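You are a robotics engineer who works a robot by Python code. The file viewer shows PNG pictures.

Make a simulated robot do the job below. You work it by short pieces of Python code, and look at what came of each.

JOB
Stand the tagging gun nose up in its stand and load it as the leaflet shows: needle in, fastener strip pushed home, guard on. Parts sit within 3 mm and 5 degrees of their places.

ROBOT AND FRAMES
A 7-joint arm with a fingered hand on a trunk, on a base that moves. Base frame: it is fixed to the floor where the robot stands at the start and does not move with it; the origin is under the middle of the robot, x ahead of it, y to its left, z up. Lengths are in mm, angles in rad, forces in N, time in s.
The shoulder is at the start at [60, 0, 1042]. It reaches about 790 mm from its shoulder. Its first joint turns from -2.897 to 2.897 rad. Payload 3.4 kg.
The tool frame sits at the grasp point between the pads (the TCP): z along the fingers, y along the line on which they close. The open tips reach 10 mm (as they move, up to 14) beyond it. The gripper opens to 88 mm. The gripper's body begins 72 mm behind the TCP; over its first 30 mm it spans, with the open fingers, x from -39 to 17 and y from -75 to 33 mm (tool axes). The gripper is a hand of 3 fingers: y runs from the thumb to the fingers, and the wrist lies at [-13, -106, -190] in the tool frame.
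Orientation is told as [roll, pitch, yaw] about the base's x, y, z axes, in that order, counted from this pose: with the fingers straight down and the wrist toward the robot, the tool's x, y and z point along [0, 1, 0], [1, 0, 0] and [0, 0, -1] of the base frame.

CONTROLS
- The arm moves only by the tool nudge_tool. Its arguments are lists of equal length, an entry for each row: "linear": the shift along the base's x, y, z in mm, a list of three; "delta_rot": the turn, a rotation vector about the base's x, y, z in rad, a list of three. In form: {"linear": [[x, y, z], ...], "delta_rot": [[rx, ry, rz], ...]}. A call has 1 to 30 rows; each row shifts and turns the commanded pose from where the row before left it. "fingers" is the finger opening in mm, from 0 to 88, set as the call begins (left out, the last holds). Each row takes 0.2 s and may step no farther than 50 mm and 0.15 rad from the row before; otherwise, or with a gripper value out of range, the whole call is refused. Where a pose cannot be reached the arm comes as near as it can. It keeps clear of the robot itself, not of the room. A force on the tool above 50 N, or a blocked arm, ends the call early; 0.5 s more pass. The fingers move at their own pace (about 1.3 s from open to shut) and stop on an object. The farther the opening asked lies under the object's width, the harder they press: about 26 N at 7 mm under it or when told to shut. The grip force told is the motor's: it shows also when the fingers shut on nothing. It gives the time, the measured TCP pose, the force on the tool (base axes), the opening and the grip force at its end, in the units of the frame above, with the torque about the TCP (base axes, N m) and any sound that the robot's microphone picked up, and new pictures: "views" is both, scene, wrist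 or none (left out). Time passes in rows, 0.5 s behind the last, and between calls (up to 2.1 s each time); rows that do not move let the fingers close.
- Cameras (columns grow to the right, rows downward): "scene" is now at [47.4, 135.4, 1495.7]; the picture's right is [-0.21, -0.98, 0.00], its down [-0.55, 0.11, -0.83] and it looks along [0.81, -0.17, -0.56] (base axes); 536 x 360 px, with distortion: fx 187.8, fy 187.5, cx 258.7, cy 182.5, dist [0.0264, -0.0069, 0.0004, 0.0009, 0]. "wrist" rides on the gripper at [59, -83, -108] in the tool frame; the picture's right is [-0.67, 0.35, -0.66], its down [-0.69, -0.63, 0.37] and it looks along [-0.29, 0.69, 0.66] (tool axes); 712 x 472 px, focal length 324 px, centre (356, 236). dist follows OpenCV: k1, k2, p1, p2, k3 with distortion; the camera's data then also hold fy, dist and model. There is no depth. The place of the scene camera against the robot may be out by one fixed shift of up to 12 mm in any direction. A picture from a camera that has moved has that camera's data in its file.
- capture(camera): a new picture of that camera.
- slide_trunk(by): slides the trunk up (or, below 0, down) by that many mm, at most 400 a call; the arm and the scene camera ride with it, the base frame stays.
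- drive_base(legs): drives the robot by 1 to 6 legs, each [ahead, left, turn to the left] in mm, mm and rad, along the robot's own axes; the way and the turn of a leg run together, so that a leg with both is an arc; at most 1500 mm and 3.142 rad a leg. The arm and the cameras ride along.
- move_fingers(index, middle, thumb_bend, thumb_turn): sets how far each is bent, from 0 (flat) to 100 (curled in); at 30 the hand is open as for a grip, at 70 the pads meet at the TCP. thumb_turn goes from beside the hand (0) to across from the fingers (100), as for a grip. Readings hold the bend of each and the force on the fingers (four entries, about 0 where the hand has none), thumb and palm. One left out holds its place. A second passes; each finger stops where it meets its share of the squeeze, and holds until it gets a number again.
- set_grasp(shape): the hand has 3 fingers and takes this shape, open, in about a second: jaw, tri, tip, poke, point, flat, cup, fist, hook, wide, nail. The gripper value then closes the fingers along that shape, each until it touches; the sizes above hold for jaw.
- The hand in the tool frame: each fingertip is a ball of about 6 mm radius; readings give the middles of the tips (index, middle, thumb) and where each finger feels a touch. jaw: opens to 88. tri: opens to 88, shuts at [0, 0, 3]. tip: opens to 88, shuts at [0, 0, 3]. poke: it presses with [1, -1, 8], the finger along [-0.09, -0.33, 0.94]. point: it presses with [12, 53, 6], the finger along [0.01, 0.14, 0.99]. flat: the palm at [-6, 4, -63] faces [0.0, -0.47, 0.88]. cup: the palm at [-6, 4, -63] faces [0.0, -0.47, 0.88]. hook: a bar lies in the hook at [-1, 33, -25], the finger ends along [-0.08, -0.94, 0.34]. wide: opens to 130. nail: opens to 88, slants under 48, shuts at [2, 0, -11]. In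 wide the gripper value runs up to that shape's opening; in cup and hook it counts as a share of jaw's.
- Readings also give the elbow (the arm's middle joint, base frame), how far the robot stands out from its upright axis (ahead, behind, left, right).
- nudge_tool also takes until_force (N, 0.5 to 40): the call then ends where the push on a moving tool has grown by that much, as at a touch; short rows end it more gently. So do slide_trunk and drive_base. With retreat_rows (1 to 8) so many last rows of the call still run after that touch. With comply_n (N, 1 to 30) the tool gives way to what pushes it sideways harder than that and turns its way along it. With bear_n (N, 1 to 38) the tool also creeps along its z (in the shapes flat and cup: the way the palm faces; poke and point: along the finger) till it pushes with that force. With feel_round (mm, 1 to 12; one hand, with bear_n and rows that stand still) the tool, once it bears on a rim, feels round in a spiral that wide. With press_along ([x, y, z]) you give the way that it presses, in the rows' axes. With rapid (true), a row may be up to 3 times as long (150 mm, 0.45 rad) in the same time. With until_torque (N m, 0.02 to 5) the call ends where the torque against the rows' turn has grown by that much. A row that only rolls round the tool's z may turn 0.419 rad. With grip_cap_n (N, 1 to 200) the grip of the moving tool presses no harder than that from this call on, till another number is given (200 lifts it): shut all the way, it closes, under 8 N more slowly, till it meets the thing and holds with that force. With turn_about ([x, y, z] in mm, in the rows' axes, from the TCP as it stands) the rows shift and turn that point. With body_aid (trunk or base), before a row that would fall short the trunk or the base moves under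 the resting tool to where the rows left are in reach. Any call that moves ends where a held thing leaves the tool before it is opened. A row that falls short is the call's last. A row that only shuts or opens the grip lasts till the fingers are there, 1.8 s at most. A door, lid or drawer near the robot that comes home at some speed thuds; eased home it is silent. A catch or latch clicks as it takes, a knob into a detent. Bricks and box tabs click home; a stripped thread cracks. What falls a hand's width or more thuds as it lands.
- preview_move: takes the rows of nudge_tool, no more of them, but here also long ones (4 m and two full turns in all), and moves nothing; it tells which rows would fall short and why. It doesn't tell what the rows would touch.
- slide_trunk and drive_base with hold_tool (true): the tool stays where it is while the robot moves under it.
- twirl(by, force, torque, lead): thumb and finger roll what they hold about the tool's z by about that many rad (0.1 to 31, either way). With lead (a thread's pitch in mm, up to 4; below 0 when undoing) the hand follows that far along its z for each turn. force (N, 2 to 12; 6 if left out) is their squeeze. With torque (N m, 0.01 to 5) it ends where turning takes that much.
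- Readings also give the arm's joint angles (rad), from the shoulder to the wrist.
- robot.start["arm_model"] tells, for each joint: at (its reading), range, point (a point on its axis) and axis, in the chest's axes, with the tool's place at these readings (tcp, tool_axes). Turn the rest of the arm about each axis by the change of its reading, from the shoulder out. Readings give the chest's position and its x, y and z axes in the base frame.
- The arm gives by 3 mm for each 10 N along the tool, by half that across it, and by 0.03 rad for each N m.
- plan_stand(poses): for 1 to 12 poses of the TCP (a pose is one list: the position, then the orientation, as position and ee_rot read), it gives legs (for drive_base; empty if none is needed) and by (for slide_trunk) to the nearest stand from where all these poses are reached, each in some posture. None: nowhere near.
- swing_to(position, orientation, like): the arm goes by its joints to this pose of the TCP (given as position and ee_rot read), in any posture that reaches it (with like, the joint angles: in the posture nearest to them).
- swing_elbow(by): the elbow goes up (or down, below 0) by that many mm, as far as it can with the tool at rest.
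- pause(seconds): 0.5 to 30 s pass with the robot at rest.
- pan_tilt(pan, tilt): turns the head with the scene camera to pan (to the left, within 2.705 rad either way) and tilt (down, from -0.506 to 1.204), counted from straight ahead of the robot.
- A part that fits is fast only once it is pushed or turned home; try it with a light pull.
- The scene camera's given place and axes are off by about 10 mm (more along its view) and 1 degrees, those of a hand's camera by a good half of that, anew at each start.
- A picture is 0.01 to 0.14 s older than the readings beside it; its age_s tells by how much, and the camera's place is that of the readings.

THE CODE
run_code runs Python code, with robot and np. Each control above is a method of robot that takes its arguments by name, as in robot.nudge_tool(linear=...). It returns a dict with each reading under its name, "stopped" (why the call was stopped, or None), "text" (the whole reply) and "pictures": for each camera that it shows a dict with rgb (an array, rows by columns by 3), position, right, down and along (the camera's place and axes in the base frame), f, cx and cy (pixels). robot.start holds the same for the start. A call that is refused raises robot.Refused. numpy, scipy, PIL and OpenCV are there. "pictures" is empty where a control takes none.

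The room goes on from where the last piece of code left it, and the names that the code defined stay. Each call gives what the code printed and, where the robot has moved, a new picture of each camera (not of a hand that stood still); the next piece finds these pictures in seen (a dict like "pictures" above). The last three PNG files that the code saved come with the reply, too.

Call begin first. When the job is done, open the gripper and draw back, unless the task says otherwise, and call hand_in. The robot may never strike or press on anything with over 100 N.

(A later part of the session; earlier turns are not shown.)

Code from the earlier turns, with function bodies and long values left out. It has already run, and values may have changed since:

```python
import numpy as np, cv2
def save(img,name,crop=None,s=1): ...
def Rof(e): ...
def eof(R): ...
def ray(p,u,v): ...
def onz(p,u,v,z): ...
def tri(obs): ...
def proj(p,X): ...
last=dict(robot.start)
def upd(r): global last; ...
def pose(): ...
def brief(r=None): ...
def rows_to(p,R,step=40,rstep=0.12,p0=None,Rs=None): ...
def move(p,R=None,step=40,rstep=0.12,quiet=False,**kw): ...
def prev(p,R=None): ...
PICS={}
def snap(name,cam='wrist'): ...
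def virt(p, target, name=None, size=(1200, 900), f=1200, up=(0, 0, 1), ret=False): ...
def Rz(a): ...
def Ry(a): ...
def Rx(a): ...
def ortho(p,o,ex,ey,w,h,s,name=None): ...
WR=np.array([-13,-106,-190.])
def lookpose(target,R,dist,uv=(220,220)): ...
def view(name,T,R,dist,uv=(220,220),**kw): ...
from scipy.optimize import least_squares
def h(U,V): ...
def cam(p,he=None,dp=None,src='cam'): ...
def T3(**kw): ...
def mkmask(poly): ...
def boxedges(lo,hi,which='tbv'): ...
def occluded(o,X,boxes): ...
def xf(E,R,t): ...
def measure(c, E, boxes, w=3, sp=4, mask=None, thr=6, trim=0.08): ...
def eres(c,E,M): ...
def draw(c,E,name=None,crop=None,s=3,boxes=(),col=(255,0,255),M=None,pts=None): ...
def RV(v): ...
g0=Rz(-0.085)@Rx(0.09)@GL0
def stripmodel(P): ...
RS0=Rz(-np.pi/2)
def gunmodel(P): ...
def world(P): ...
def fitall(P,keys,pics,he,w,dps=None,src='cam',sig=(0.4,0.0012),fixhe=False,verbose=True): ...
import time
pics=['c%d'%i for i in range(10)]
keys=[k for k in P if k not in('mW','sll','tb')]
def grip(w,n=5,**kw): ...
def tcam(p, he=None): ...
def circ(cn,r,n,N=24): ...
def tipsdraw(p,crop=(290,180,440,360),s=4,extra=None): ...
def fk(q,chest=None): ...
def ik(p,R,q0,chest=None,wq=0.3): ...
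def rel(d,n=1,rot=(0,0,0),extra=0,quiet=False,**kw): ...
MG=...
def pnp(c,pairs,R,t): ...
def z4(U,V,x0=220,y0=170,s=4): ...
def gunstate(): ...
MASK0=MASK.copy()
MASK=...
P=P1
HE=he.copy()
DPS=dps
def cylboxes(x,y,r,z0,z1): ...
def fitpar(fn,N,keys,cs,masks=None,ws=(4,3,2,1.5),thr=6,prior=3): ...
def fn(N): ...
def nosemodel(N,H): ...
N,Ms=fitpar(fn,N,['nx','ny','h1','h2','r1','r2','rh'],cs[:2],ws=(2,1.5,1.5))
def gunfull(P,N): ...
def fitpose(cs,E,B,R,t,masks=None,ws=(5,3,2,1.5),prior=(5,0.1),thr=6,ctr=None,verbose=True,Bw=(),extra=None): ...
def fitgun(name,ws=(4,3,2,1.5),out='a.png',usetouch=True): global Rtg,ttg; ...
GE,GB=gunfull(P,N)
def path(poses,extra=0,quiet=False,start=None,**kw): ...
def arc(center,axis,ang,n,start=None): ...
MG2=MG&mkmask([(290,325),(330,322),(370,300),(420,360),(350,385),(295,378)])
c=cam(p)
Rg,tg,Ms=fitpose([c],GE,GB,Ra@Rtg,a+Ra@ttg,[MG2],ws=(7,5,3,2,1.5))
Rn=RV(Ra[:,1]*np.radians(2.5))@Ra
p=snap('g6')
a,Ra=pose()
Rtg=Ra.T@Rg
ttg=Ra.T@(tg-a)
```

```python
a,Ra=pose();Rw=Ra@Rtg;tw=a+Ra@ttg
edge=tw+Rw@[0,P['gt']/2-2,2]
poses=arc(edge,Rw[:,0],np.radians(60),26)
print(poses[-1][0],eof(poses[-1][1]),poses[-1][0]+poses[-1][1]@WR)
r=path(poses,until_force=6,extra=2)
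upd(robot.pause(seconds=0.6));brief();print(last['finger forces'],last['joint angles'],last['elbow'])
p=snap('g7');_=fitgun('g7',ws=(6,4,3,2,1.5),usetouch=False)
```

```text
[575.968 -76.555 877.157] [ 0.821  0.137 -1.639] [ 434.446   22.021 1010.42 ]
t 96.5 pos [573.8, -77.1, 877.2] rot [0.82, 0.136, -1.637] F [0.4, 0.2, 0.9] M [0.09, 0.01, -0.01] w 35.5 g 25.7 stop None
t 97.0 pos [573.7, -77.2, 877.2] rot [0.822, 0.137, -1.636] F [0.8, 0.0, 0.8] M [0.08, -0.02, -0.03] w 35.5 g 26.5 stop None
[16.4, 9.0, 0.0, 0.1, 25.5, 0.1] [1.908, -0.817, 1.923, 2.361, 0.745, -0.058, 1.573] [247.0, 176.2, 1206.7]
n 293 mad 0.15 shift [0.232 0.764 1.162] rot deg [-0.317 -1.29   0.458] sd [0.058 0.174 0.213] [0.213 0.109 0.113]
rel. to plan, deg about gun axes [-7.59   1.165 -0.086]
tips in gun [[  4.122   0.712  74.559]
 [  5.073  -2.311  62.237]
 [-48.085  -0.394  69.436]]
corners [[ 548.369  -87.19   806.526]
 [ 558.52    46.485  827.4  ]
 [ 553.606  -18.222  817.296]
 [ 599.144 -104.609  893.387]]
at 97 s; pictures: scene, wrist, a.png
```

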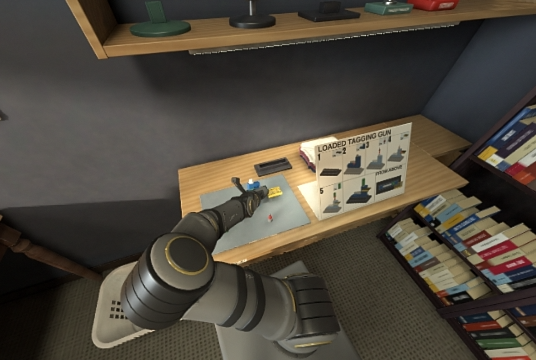

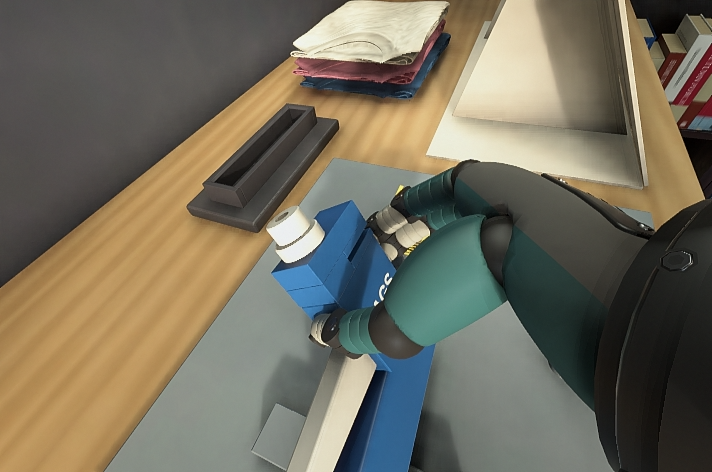

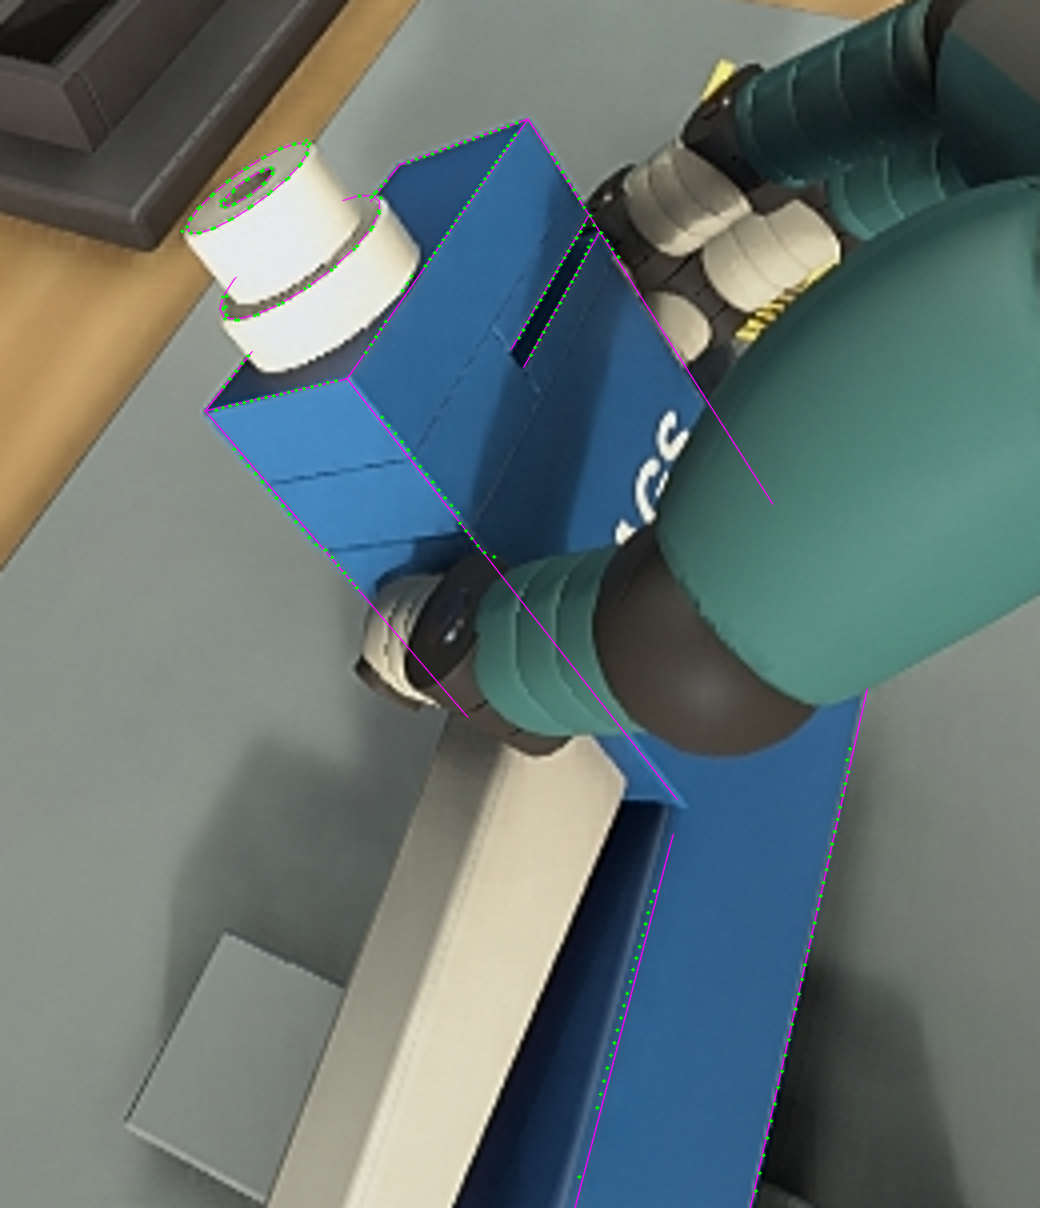

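```python
a,Ra=pose();Rw=Ra@Rtg;tw=a+Ra@ttg
edge=tw+Rw@[0,P['gt']/2-2,2]
poses=arc(edge,Rw[:,0],np.radians(8),4)
poses+=[(poses[-1][0]+np.array([2*k,0,5*k]),poses[-1][1]) for k in range(1,11)]
r=path(poses,extra=3)
upd(robot.pause(seconds=1.0));brief();print(last['finger forces'],last['joint angles'],last['elbow'])
p=snap('g8');_=fitgun('g8',ws=(6,4,3,2,1.5),usetouch=False)
```

```text
t 100.5 pos [585.1, -76.3, 928.8] rot [0.965, 0.14, -1.64] F [0.6, -0.9, 0.5] M [-0.04, 0.0, -0.01] w 34.9 g 26.5 stop None
t 101.5 pos [585.1, -76.4, 928.8] rot [0.965, 0.14, -1.64] F [0.6, -0.5, -1.8] M [-0.05, -0.02, 0.0] w 34.9 g 26.1 stop None
[16.2, 8.6, 0.0, 0.0, 24.5, 0.1] [1.756, -0.829, 1.751, 2.381, 0.815, -0.056, 1.571] [221.4, 186.9, 1207.3]
n 296 mad 0.22 shift [ 0.15  -0.26  -0.291] rot deg [-0.798  1.237  0.403] sd [0.058 0.169 0.201] [0.208 0.107 0.113]
rel. to plan, deg about gun axes [-6.344  1.329 -0.953]
tips in gun [[  3.773   1.309  74.37 ]
 [  3.829  -2.613  62.044]
 [-48.151  -0.056  71.199]]
corners [[ 571.271  -85.963  855.12 ]
 [ 583.639   47.473  876.324]
 [ 577.652  -17.118  866.06 ]
 [ 606.749 -104.188  949.118]]
at 102 s; pictures: scene, wrist, a.png
```

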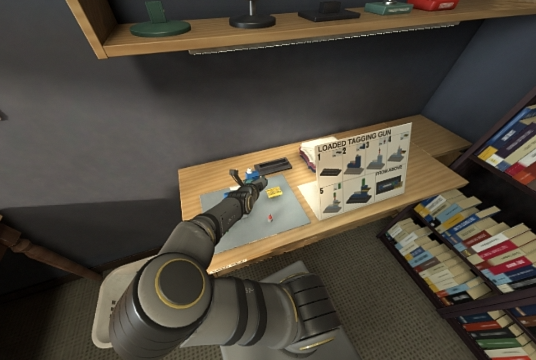

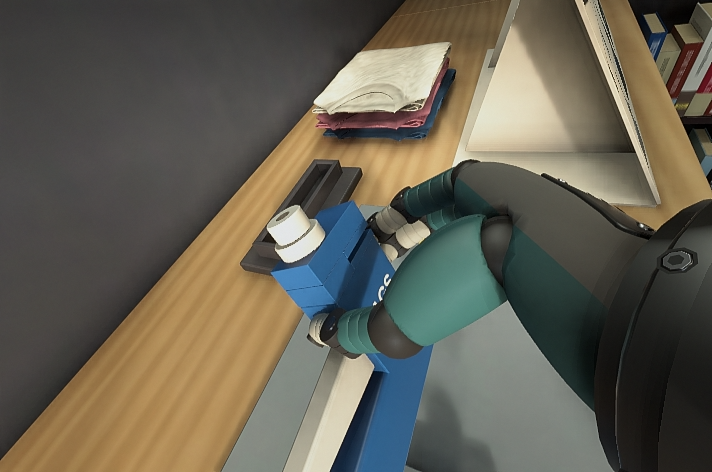

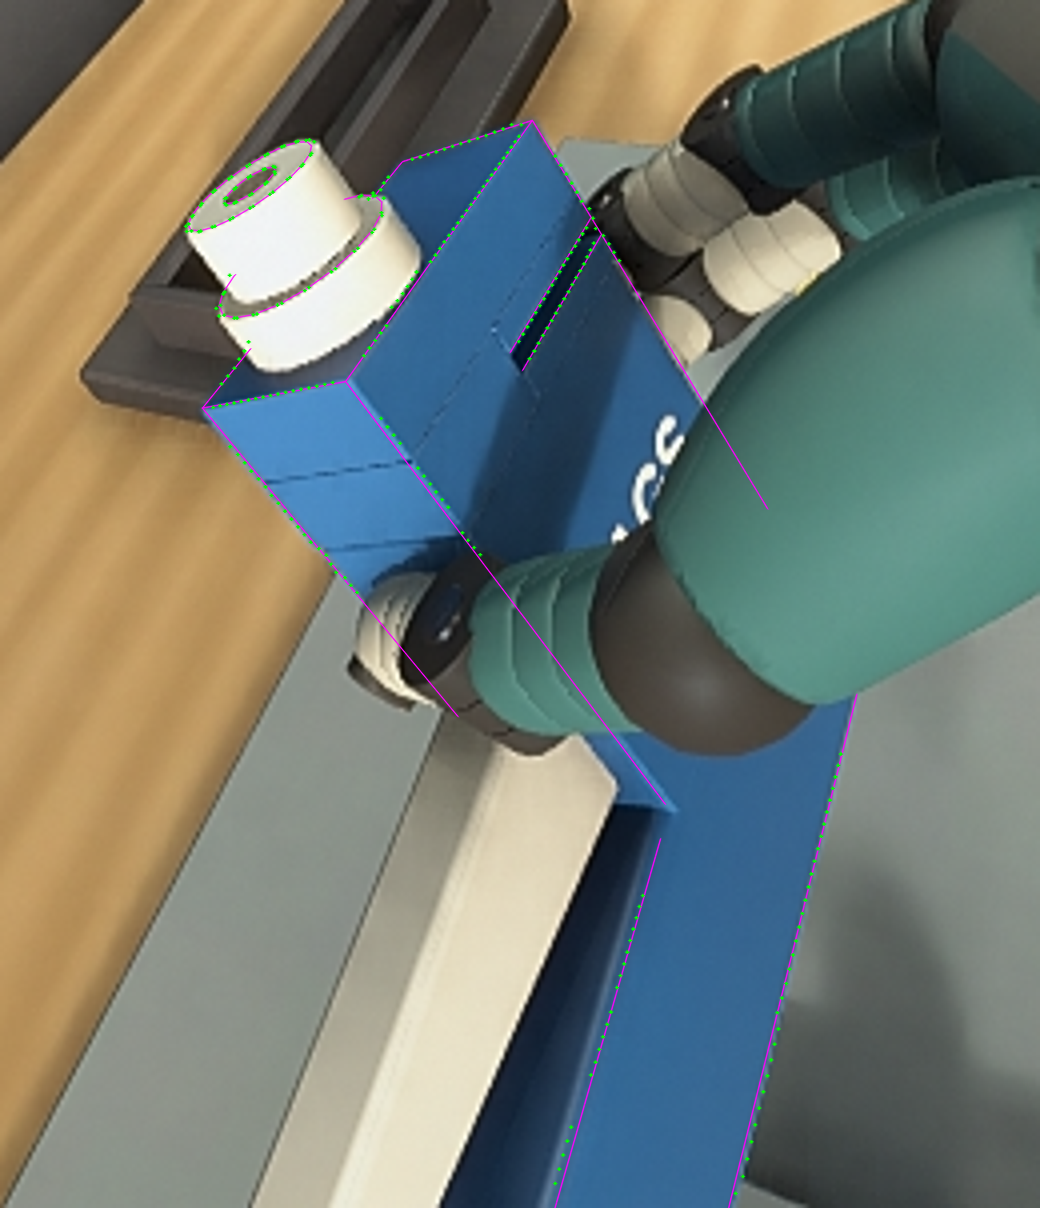

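```python
Rs=Rz(P['syaw'])@RS0
def gunplace(zb,dx=0,dy=0):
    t=np.array([P['sx'],P['sy'],zb])+Rs@np.array([P['gL']/2+dx,dy,0])
    R=Rs@Rtg.T
    return t-R@ttg,R
pt,Rt=gunplace(P['rz']+35);print(pt,eof(Rt),pt+Rt@WR)
mid=np.array([660,-130,955.])
L1,D1=rows_to(mid,Rt,step=12,rstep=0.04)
L2,D2=rows_to(pt,Rt,step=15,p0=mid,Rs=Rt)
print(len(L1),len(L2),robot.preview_move(linear=L1+L2,delta_rot=D1+D2)['text'])
move(mid,Rt,step=10,rstep=0.035);print(last['joint angles'],last['elbow'])
```

```text
[ 713.85  -289.965  937.854] [ 1.332 -0.024 -1.659] [ 536.244 -167.168  967.555]
11 12 every row is in reach
fingertips at the last pose, as now bent (base frame): [[716.0, -316.0, 943.0], [713.0, -316.0, 930.0], [720.0, -264.0, 939.0]]
t 104.5 pos [659.8, -129.8, 956.1] rot [1.333, -0.025, -1.657] F [0.0, -0.1, -1.0] M [0.0, 0.0, 0.0] w 34.9 g 25.9 stop None
[2.124, -1.056, 1.988, 2.147, 0.881, -0.456, 1.754] [299.8, 181.1, 1158.5]
at 105 s; pictures: scene, wrist
```

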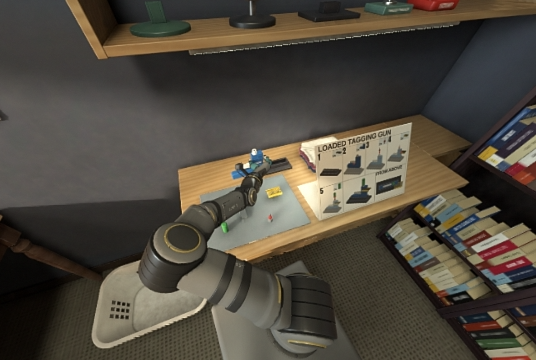

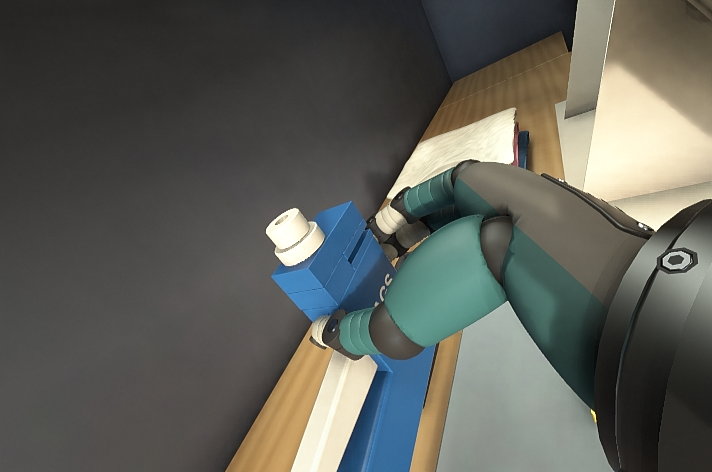

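```python
move(pt,Rt,step=12);print(last['joint angles'],last['elbow'])
upd(robot.pause(seconds=1.0));brief()
p=snap('g9');_=fitgun('g9',ws=(4,3,2,1.5),usetouch=False,out='b.png')
E,B=world(P);a,Ra=pose()
def standmodel(P):
    z0=P['dz']
    base=((-P['sL']/2,-P['sW']/2,z0),(P['sL']/2,P['sW']/2,z0+P['sh']));rim=((-P['rL']/2,-P['rW']/2,z0+P['sh']),(P['rL']/2,P['rW']/2,P['rz']))
    e=boxedges(*base,'b')+boxedges(*rim,'t')+boxedges(*base,'t')+boxedges((-P['pL']/2,-P['pW']/2,0),(P['pL']/2,P['pW']/2,P['pz']),'t')
    return np.array(e,float),[base,(rim[0],(rim[1][0],rim[1][1],P['pz']))]
SE,SB=standmodel(P);tS=np.array([P['sx'],P['sy'],0])
_=draw(cam(p),xf(SE,Rs,tS),'a.png',(220,170,520,472),4,[(Rs,tS,lo,hi) for lo,hi in SB]+[(Ra@Rtg,a+Ra@ttg,lo,hi) for lo,hi in GB])
```

```text
t 108.1 pos [713.9, -291.5, 937.0] rot [1.333, -0.025, -1.657] F [-0.5, -0.7, -0.3] M [-0.02, 0.01, 0.0] w 34.9 g 25.9 stop None
[2.791, -1.15, 2.14, 1.719, 0.382, -0.527, 2.049] [389.6, 58.1, 1124.8]
t 109.1 pos [714.0, -291.5, 937.1] rot [1.333, -0.025, -1.657] F [-0.5, 0.1, -1.0] M [0.0, 0.02, -0.02] w 34.9 g 26.2 stop None
n 236 mad 0.47 shift [-0.022 -0.422  0.206] rot deg [ 0.638 -1.59   0.138] sd [0.096 0.226 0.284] [0.204 0.148 0.143]
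rel. to plan, deg about gun axes [-7.942  1.633 -0.4  ]
tips in gun [[  4.703   0.875  75.947]
 [  4.043  -2.165  61.231]
 [-47.921  -0.083  69.255]]
corners [[ 723.238 -313.82   865.71 ]
 [ 735.699 -178.72   866.218]
 [ 729.667 -244.117  865.972]
 [ 725.977 -314.457  967.781]]
at 109 s; pictures: scene, wrist, b.png, a.png
```

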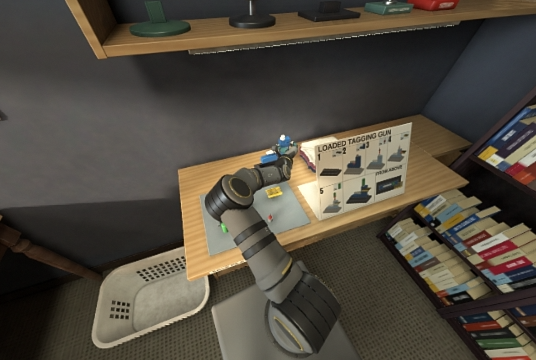

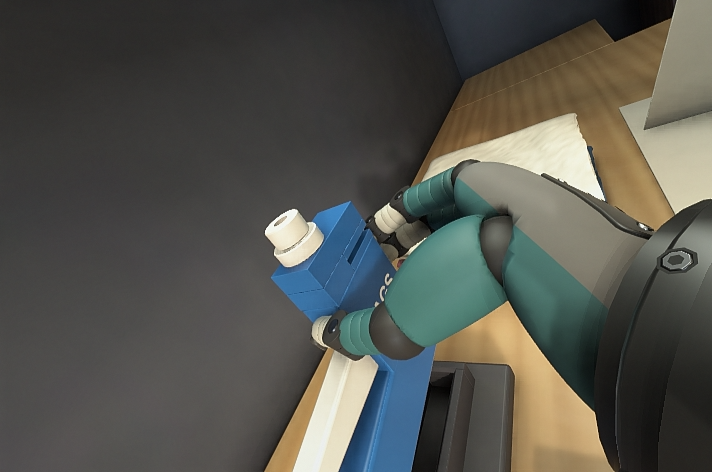

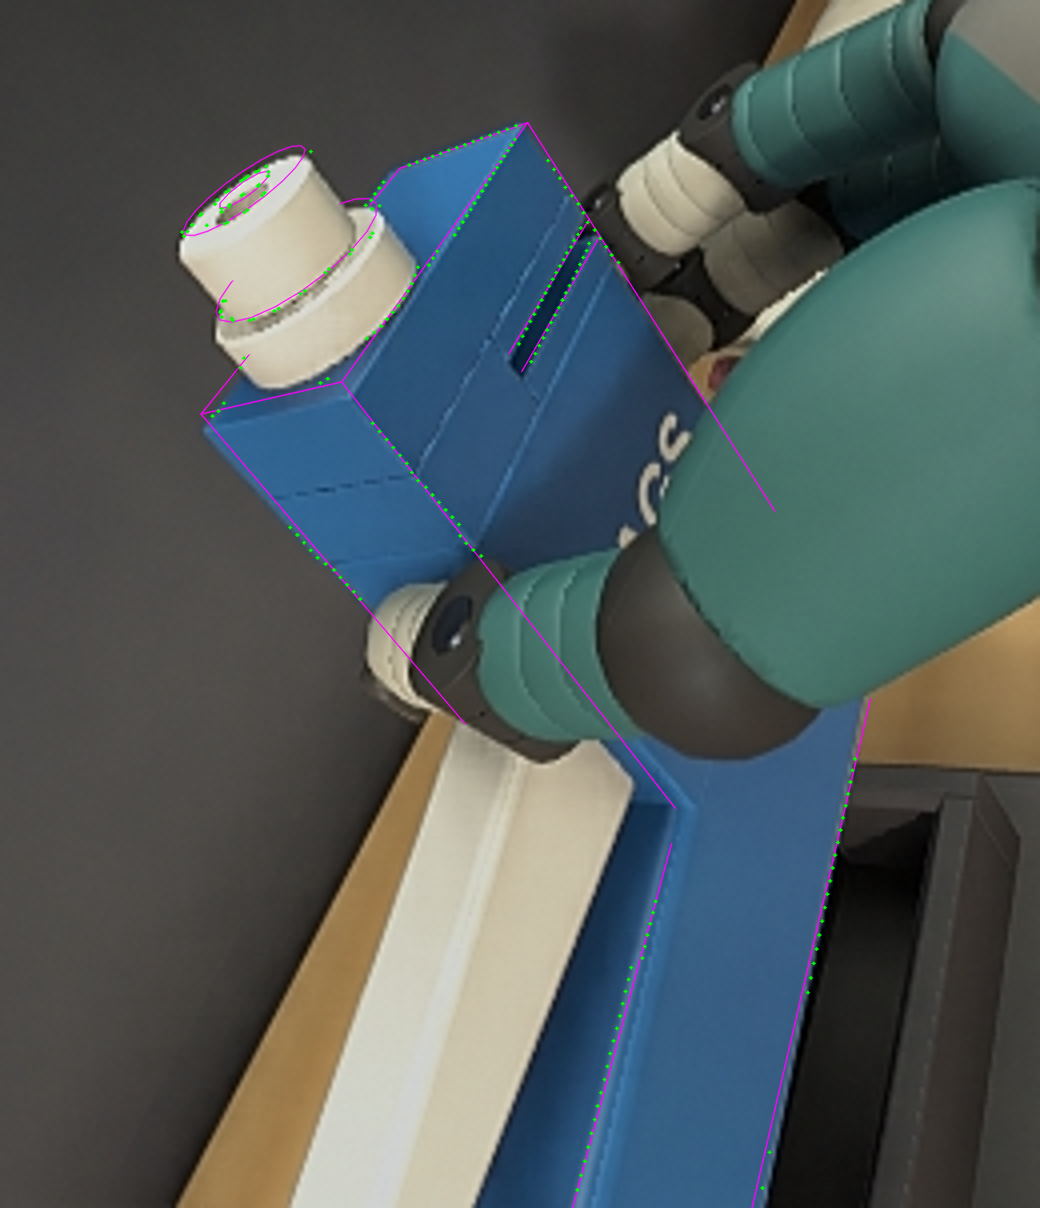

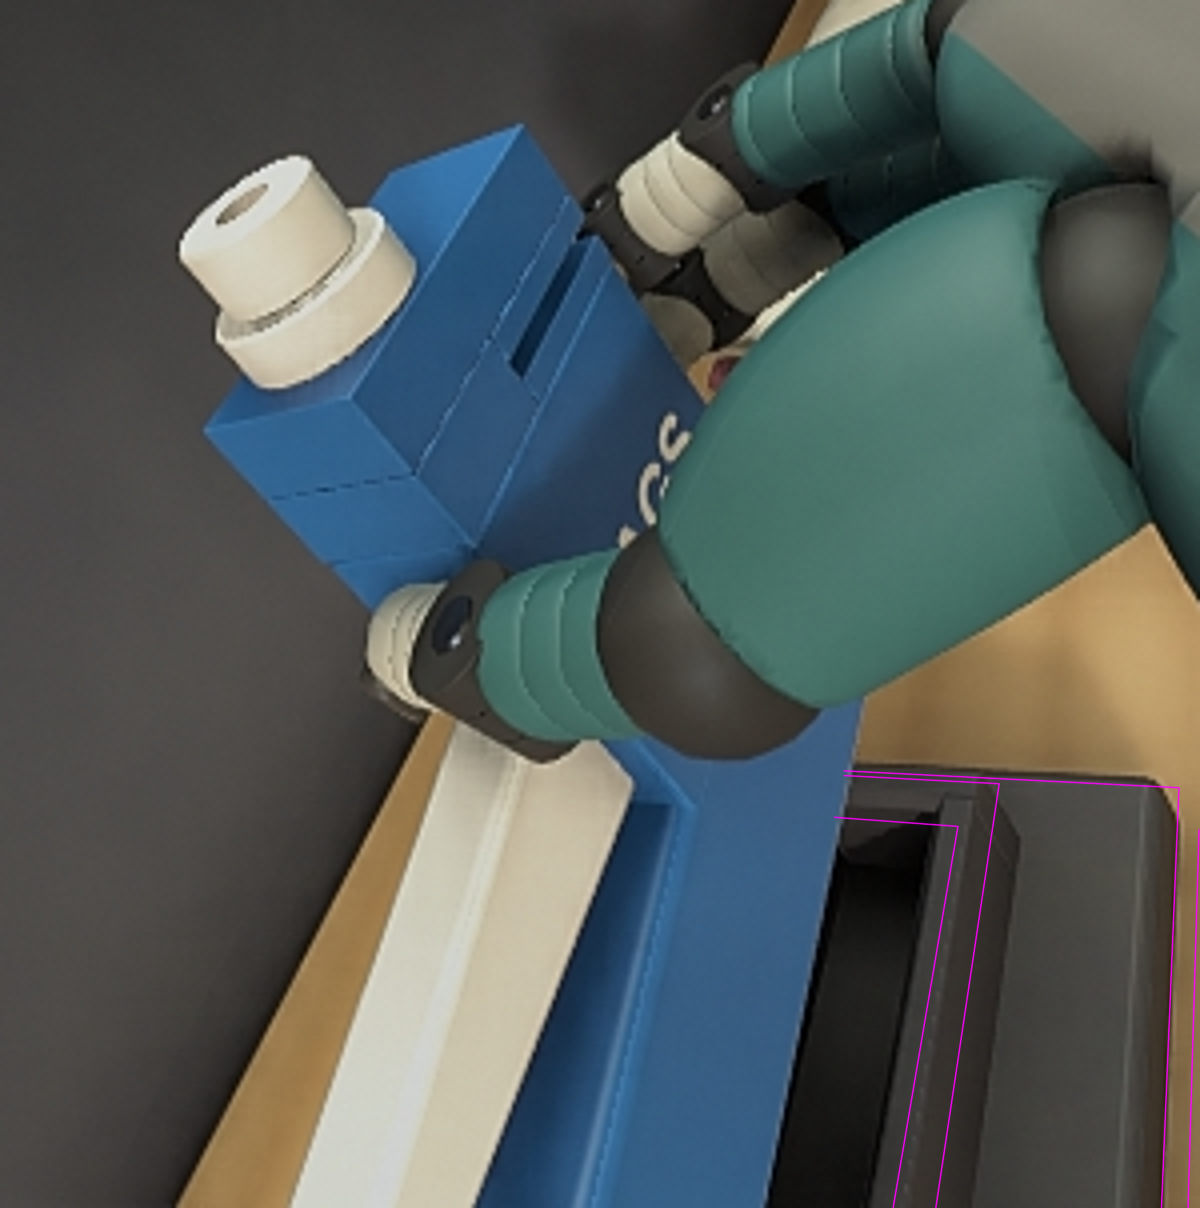

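```python
def world2(P):
    E=[];B=[];T=[];TB=[]
    def add(tag,e,b,R,t):
        t=np.array(t,float)
        if len(e): E.append(xf(e,R,t));T.extend([tag]*len(e))
        B.extend([(R,t,lo,hi) for lo,hi in b]);TB.extend([tag]*len(b))
    L,W=P['mL'],P['mW']
    add('mat',[((0,0,0),(0,-L,0)),((0,0,0),(-W,0,0)),((0,-L,0),(-W,-L,0))],[],Rz(P['myaw']),(P['mx'],P['my'],P['mz']))
    add('desk',[((0,0,0),(0,-600,0)),((0,0,0),(-400,0,0))],[],Rz(P['dyaw']),(P['dx'],P['dy'],P['dz']))
    add('stand',*standmodel(P),Rz(P['syaw'])@RS0,(P['sx'],P['sy'],0))
    add('gun0',*gunmodel(P),RV([P['ga'],P['gb'],P['gc']])@g0,(P['gx'],P['gy'],P['gz']))
    blk=((0,-P['bW']/2,P['mz']),(P['bL'],P['bW']/2,P['bz']))
    add('blk',boxedges(*blk,'t'),[blk],Rz(P['byaw']),(P['bx'],P['by'],0))
    add('strip',*stripmodel(P),Rz(P['tyaw'])@RS0,(P['tx'],P['ty'],P['tz']))
    if 'Gx' in P: add('gun1',*gunfull(P,P),RV([P['Ga'],P['Gb'],P['Gc']])@Rz(P['syaw'])@RS0,(P['Gx'],P['Gy'],P['Gz']))
    return np.concatenate(E),B,np.array(T),TB
INFO={k:dict(tags=('mat','desk','stand','gun0','blk','strip'),mask=MASK0) for k in pics}
for k in('pp1','pp2'):INFO[k]=dict(tags=('mat','desk','stand','gun0','blk','strip'),mask=MASK)
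MGUN=MG&mkmask([(260,225),(285,203),(350,196),(400,180),(455,155),(712,190),(712,472),(590,472),(505,312),(440,345),(418,472),(288,472),(320,350),(300,335),(268,272)])
for k in('g2','g3','g7','g8','g9'):INFO[k]=dict(tags=('mat','desk','stand'),mask=MGUN)
def fit2(P,keys,pics,he,w,dps,sig=(0.5,0.0013),fixhe=False,extra=None,verbose=True):
    dps={k:dps.get(k,np.zeros(6)) for k in pics}
    E,B,T,TB=world2(P);Ms={}
    for k in pics:
        c=cam(PICS[k],he,dps[k]);idx=np.where(np.isin(T,INFO[k]['tags']))[0]
        M=measure(c,E[idx],[b for b,t in zip(B,TB) if t in INFO[k]['tags']],w,mask=INFO[k]['mask'],thr=5)
        M[:,0]=idx[M[:,0].astype(int)];Ms[k]=M
    nh=len(he);nk=len(keys)
    x0=np.r_[[P[k] for k in keys],he,np.concatenate([dps[k] for k in pics])]
    def unpack(x):
        Q=dict(P);Q.update(zip(keys,x[:nk]));return Q,x[nk:nk+nh],{k:x[nk+nh+6*i:nk+nh+6*i+6] for i,k in enumerate(pics)}
    cache={}
    def res(x):
        Q,he_,dp=unpack(x);key=x[:nk].tobytes()
        if cache.get('k')!=key: cache['k']=key;cache['E']=world2(Q)[0]
        E=cache['E']
        r=np.concatenate([eres(cam(PICS[k],he_,dp[k]),E,Ms[k]) for k in pics]);s2=0.2+(w/6)**2
        r=np.sign(r)*np.sqrt(s2*np.log1p(r*r/s2))
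        pr=np.concatenate([np.r_[dp[k][:3]/sig[0],dp[k][3:]/sig[1]] for k in pics])
        return np.r_[r/0.8,pr,(x[:nk]-x0[:nk])*0.1,(he_-he)*(1e4 if fixhe else 0),extra(Q,he_) if extra else []]
    s=least_squares(res,x0,x_scale='jac',max_nfev=10)
    Q,he2,dp=unpack(s.x);E=world2(Q)[0]
    r=np.concatenate([eres(cam(PICS[k],he2,dp[k]),E,Ms[k]) for k in pics])
    cov=np.linalg.pinv(s.jac.T@s.jac)
    if verbose: print('n',len(r),'mad',np.median(np.abs(r)).round(3),'cost',round(s.cost,1),'he',he2[:3],he2[3:6]*57.3,'sd',np.sqrt(np.diag(cov))[nk:nk+3])
    return Q,he2,dp
pics3=list(INFO);P1=dict(P);he=HE.copy();dps=dict(DPS)
t0=time.time()
for w_ in(7,5,3,2): P1,he,dps=fit2(P1,keys,pics3,he,w_,dps)
print(time.time()-t0,{k:round(float(v),3) for k,v in P1.items()})
for k in pics3: print(k,dps[k][:3],dps[k][3:]*1000)
def show(k,name,crop=None,s=2,P_=None,he_=None,dp=None):
    E,B,T,TB=world2(P_ or P);tags=INFO[k]['tags']
    return draw(cam(PICS[k],he_,dp),E[np.isin(T,tags)],name,crop,s,[b for b,t in zip(B,TB) if t in tags])
show('g9','a.png',(360,300,560,472),5,P1,he,dps['g9']);_=show('g7','b.png',(150,60,450,300),4,P1,he,dps['g7'])
```

```text
n 7273 mad 0.354 cost 4639.2 he [-0.089  4.422 -9.73 ] [-0.096 -0.391 -0.188] sd [0.264 0.29  0.372]
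n 7292 mad 0.295 cost 2616.1 he [ 0.157  4.471 -9.705] [-0.078 -0.439 -0.165] sd [0.265 0.29  0.373]
n 7243 mad 0.216 cost 1196.7 he [ 0.168  4.288 -9.657] [-0.075 -0.429 -0.08 ] sd [0.265 0.292 0.373]
n 7144 mad 0.182 cost 713.8 he [ 0.191  4.25  -9.58 ] [-0.065 -0.42  -0.038] sd [0.265 0.291 0.372]
36.644649028778076 {'mx': 701.545, 'my': 132.937, 'mz': 806.763, 'myaw': -0.109, 'mL': 399.515, 'mW': 280.0, 'dx': 911.85, 'dy': 189.432, 'dz': 802.127, 'dyaw': -0.104, 'sx': 722.018, 'sy': -244.878, 'syaw': -0.104, 'sL': 178.959, 'sW': 78.781, 'sh': 11.141, 'rL': 141.326, 'rW': 36.436, 'rz': 834.332, 'pL': 136.498, 'pW': 23.859, 'pz': 832.132, 'gx': 540.505, 'gy': -93.174, 'gz': 818.107, 'ga': 0.057, 'gb': -0.016, 'gc': 0.019, 'gL': 135.473, 'gt': 20.975, 'gH': 102.047, 'gw': 45.276, 'hh': 27.095, 'hj': 33.807, 'slz': 86.163, 'slw': 2.676, 'sll': 25.0, 'bx': 506.524, 'by': -4.487, 'byaw': -0.108, 'bL': 109.564, 'bW': 24.747, 'bz': 816.71, 'tx': 558.798, 'ty': -163.591, 'tz': 832.759, 'tyaw': -0.108, 'tL': 60.679, 'tW': 37.365, 'tb': 2.7, 'th': 9.769, 'pb': 6.639, 'ph': 7.248}
c0 [ 0.027 -0.102 -0.388] [-1.112  0.756  0.075]
c1 [-0.65  -0.538  0.419] [-0.21  -0.606  0.356]
c2 [ 0.635 -0.229  0.534] [-1.103 -0.714 -0.662]
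c3 [ 0.401  0.467 -0.02 ] [ 0.892 -0.62  -1.078]
c4 [ 0.848  0.433 -0.136] [0.699 2.83  1.146]
c5 [ 0.406 -0.507  0.53 ] [-0.039 -1.995 -1.586]
c6 [0.667 0.646 0.365] [ 0.671 -0.543  0.588]
c7 [-0.452  0.089 -0.17 ] [0.304 0.711 1.591]
c8 [-0.274  0.144  0.819] [-0.502 -0.959  0.906]
c9 [-0.329  0.404  0.304] [ 0.48  -2.883  1.281]
pp1 [-0.572 -0.133 -0.667] [ 0.924 -1.387 -0.047]
pp2 [-1.209  0.082  0.782] [ 0.794 -1.208  1.706]
g2 [-0.117 -0.262 -0.044] [ 0.864 -1.645  0.638]
g3 [ 0.951 -0.799 -0.662] [ 0.591 -1.106 -2.235]
g7 [-0.101 -0.182 -0.784] [ 1.029 -0.569 -0.798]
g8 [-0.108  0.153 -0.648] [ 1.579  1.062 -0.891]
g9 [-0.124  0.336 -0.233] [ 0.691  1.466 -0.108]
at 109 s; pictures: a.png, b.png
```

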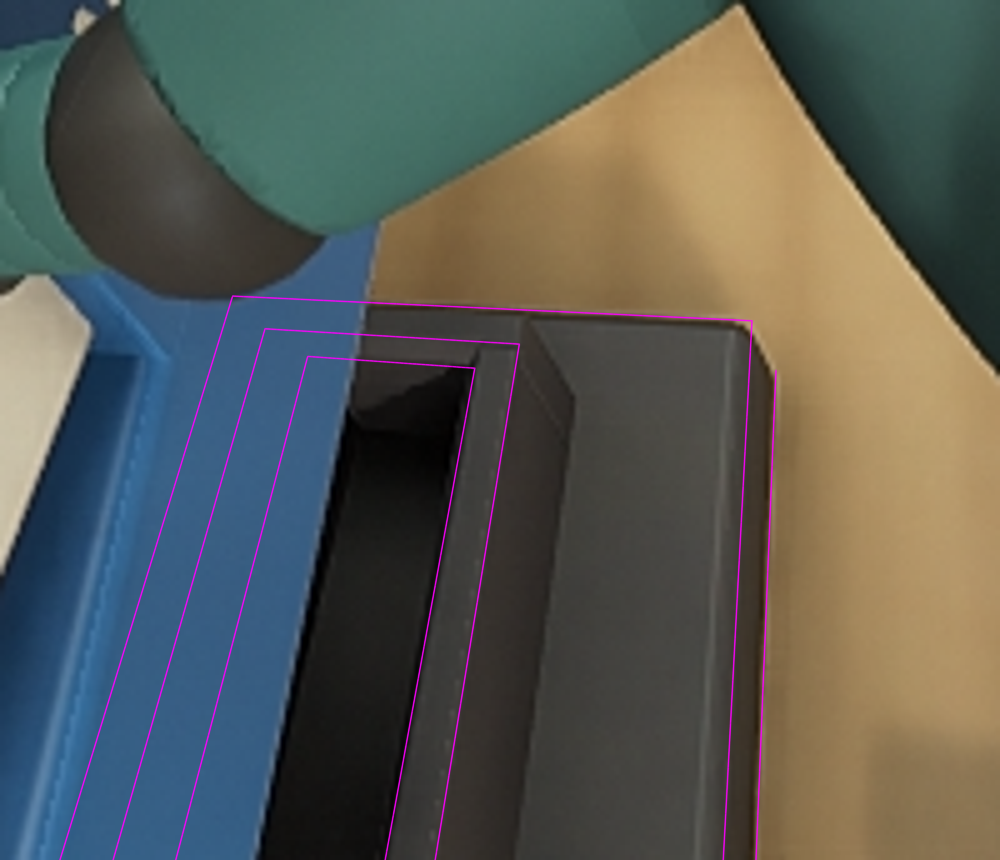

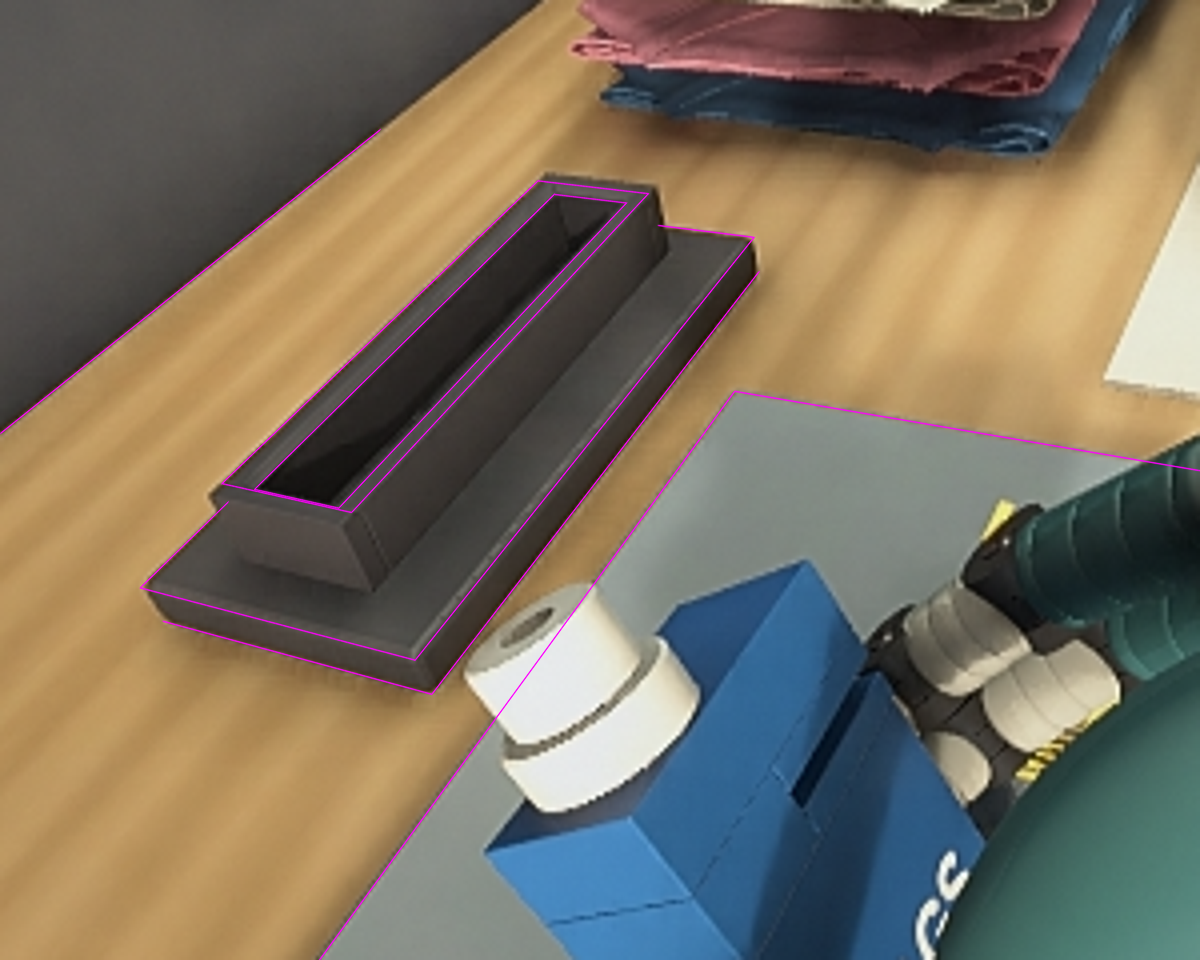

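```python
P1.update(rL=150,tL=61.6)
for w_ in(2,1.5): P1,he,dps=fit2(P1,keys,pics3,he,w_,dps)
print({k:round(float(v),3) for k,v in P1.items()})
P=P1;HE=he.copy();DPS=dps;P['gt']=21.2;GE,GB=gunfull(P,N);Rs=Rz(P['syaw'])@RS0
c=tcam(PICS['g9']);t2=P['gt']/2;H=P['gH'];w=P['gw']
Rtg,ttg=pnp(c,[((0,-t2,H),z4(521,123)),((0,t2,H),z4(390,174)),((-w,t2,H),z4(204,430)),((-w,-t2,H),z4(351,396)),((-w,-t2,33.0),z4(697,806)),((N['nx'],0.3,H+16),z4(243,204))],Rtg,ttg)
_=fitgun('g9',ws=(3,2,1.5),usetouch=False)
_=fitgun('g9',ws=(1.5,1.5),usetouch=False)
```

```text
n 7174 mad 0.177 cost 652.5 he [ 0.232  4.251 -9.542] [-0.061 -0.428 -0.033] sd [0.265 0.29  0.371]
n 7151 mad 0.167 cost 539.1 he [ 0.227  4.238 -9.482] [-0.057 -0.421 -0.025] sd [0.266 0.291 0.371]
{'mx': 701.589, 'my': 132.882, 'mz': 806.812, 'myaw': -0.109, 'mL': 399.459, 'mW': 280.0, 'dx': 912.142, 'dy': 189.412, 'dz': 802.048, 'dyaw': -0.104, 'sx': 722.093, 'sy': -245.063, 'syaw': -0.104, 'sL': 178.954, 'sW': 78.889, 'sh': 11.182, 'rL': 149.588, 'rW': 36.572, 'rz': 834.204, 'pL': 136.61, 'pW': 23.574, 'pz': 832.169, 'gx': 540.562, 'gy': -93.269, 'gz': 818.021, 'ga': 0.058, 'gb': -0.019, 'gc': 0.019, 'gL': 135.592, 'gt': 20.636, 'gH': 102.087, 'gw': 45.302, 'hh': 27.059, 'hj': 33.907, 'slz': 86.205, 'slw': 2.68, 'sll': 25.0, 'bx': 506.607, 'by': -4.527, 'byaw': -0.109, 'bL': 109.625, 'bW': 24.719, 'bz': 816.815, 'tx': 558.831, 'ty': -163.747, 'tz': 832.79, 'tyaw': -0.109, 'tL': 60.94, 'tW': 37.351, 'tb': 2.7, 'th': 9.835, 'pb': 6.631, 'ph': 7.289}
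pnp rms 0.42
n 279 mad 0.26 shift [ 0.344 -0.649 -0.708] rot deg [-0.861 -0.127  0.68 ] sd [0.063 0.172 0.206] [0.187 0.109 0.121]
rel. to plan, deg about gun axes [-7.738 -0.356 -0.049]
tips in gun [[  4.572   2.816  75.182]
 [  3.386  -0.274  60.51 ]
 [-48.257   2.035  70.34 ]]
corners [[ 721.758 -316.434  866.413]
 [ 733.578 -181.425  862.187]
 [ 727.86  -246.735  864.231]
 [ 724.449 -313.477  968.421]]
n 281 mad 0.26 shift [ 0.01  -0.009  0.006] rot deg [-0.011 -0.012  0.009] sd [0.064 0.171 0.205] [0.186 0.108 0.121]
rel. to plan, deg about gun axes [-7.749 -0.351 -0.062]
tips in gun [[  4.584   2.822  75.178]
 [  3.4    -0.265  60.505]
 [-48.245   2.031  70.33 ]]
corners [[ 721.739 -316.414  866.415]
 [ 733.589 -181.407  862.204]
 [ 727.857 -246.716  864.241]
 [ 724.45  -313.47   968.424]]
at 109 s; pictures: a.png
```

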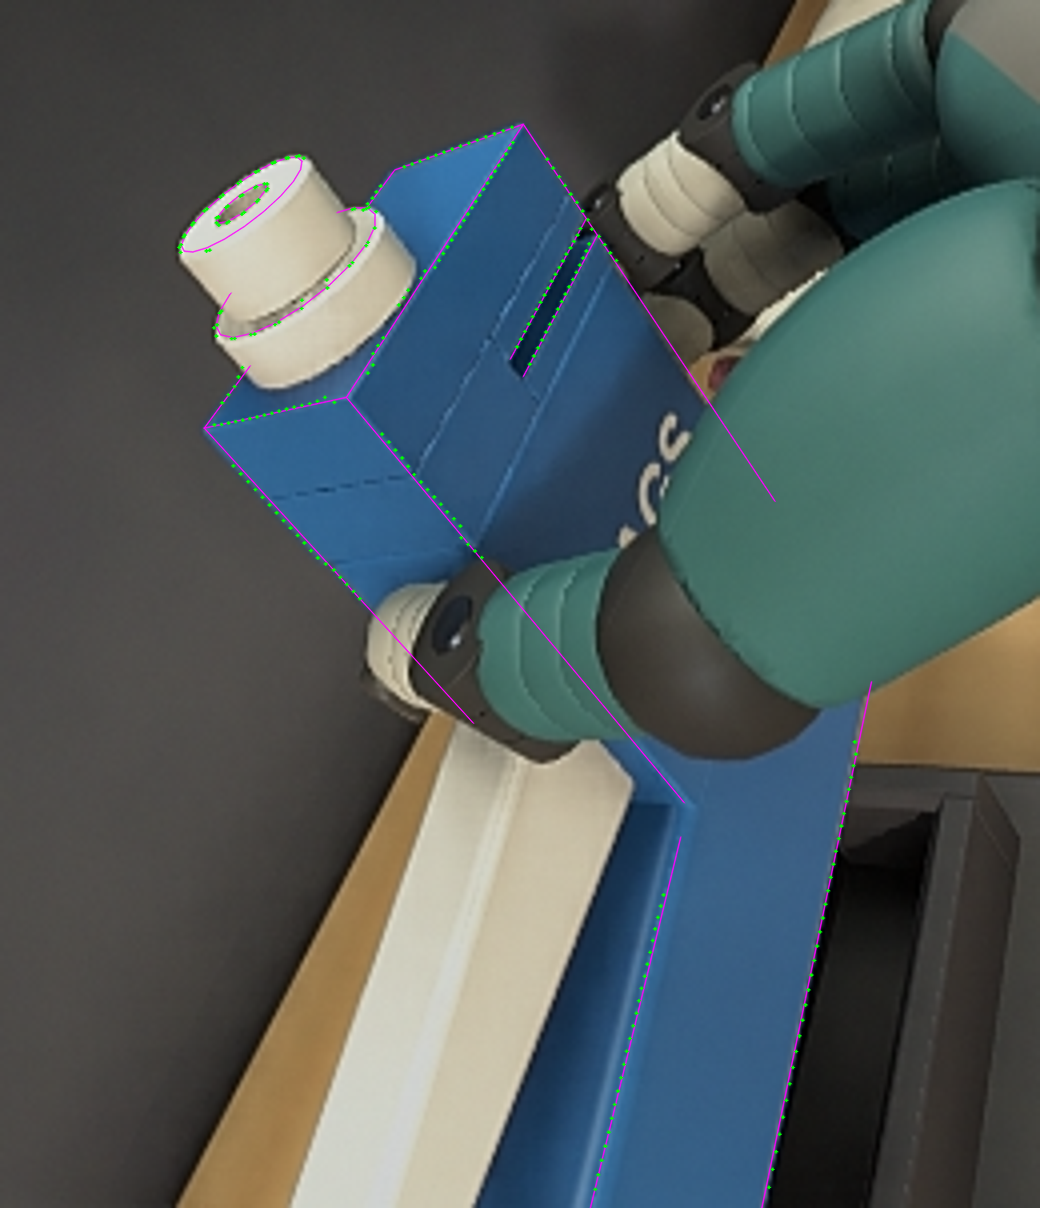

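```python
GE=np.array([e for e in GE if not(abs(e[0][2]-P['hh'])<1e-6 and abs(e[1][2]-P['hj'])<1e-6)])
_=fitgun('g9',ws=(2,1.5,1.5),usetouch=False)
pt,Rt=gunplace(P['rz']+4);print(pt,eof(Rt))
move(pt,Rt,step=4,until_force=3)
upd(robot.pause(seconds=1.0));brief();print(last['joint angles'],last['elbow'])
p=snap('g10');Rw,tw=fitgun('g10',ws=(4,3,2,1.5),usetouch=False,out='b.png')
SE,SB=standmodel(P);tS=np.array([P['sx'],P['sy'],0])
print('ends in stand frame',(np.array([[0,0,0],[-P['gL'],0,0],[0,0,100]])@Rw.T+tw-tS)@Rs)
_=draw(cam(p),xf(SE,Rs,tS),'a.png',(320,270,560,472),5,[(Rs,tS,lo,hi) for lo,hi in SB]+[(Rw,tw,lo,hi) for lo,hi in GB])
```

```text
n 255 mad 0.25 shift [ 0.028 -0.299 -0.567] rot deg [ 0.644  0.278 -0.197] sd [0.064 0.188 0.238] [0.212 0.118 0.129]
rel. to plan, deg about gun axes [-7.469 -0.36   0.611]
tips in gun [[  4.891   2.776  74.975]
 [  3.657  -0.369  60.319]
 [-47.948   2.578  70.18 ]]
corners [[ 722.131 -316.112  866.633]
 [ 732.399 -180.978  862.327]
 [ 727.432 -246.348  864.41 ]
 [ 724.348 -313.029  968.65 ]]
[ 716.572 -290.859  909.189] [ 1.352  0.007 -1.685]
t 111.2 pos [714.9, -290.0, 909.4] rot [1.355, 0.006, -1.685] F [-0.1, 0.4, -0.6] M [-0.03, 0.02, -0.03] w 35.1 g 26.2 stop None
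t 112.2 pos [714.9, -290.0, 909.4] rot [1.355, 0.006, -1.685] F [-0.4, 0.2, -0.2] M [-0.02, 0.0, 0.02] w 35.1 g 26.0 stop None
[2.793, -1.241, 2.162, 1.679, 0.501, -0.531, 2.047] [395.6, 60.3, 1101.2]
n 254 mad 0.20 shift [0.722 0.591 0.004] rot deg [-0.01   0.064  1.079] sd [0.062 0.183 0.232] [0.203 0.115 0.126]
rel. to plan, deg about gun axes [-7.4    0.674  0.299]
tips in gun [[  4.808   2.749  74.98 ]
 [  3.856  -0.419  60.308]
 [-47.853   2.061  70.813]]
corners [[ 724.414 -311.592  838.576]
 [ 739.053 -176.814  840.929]
 [ 731.971 -242.012  839.791]
 [ 723.797 -313.308  940.646]]
ends in stand frame [[ 65.883  -1.403 838.531]
 [-69.686  -0.799 840.885]
 [ 67.617  -1.83  938.515]]
at 112 s; pictures: scene, wrist, b.png, a.png
```

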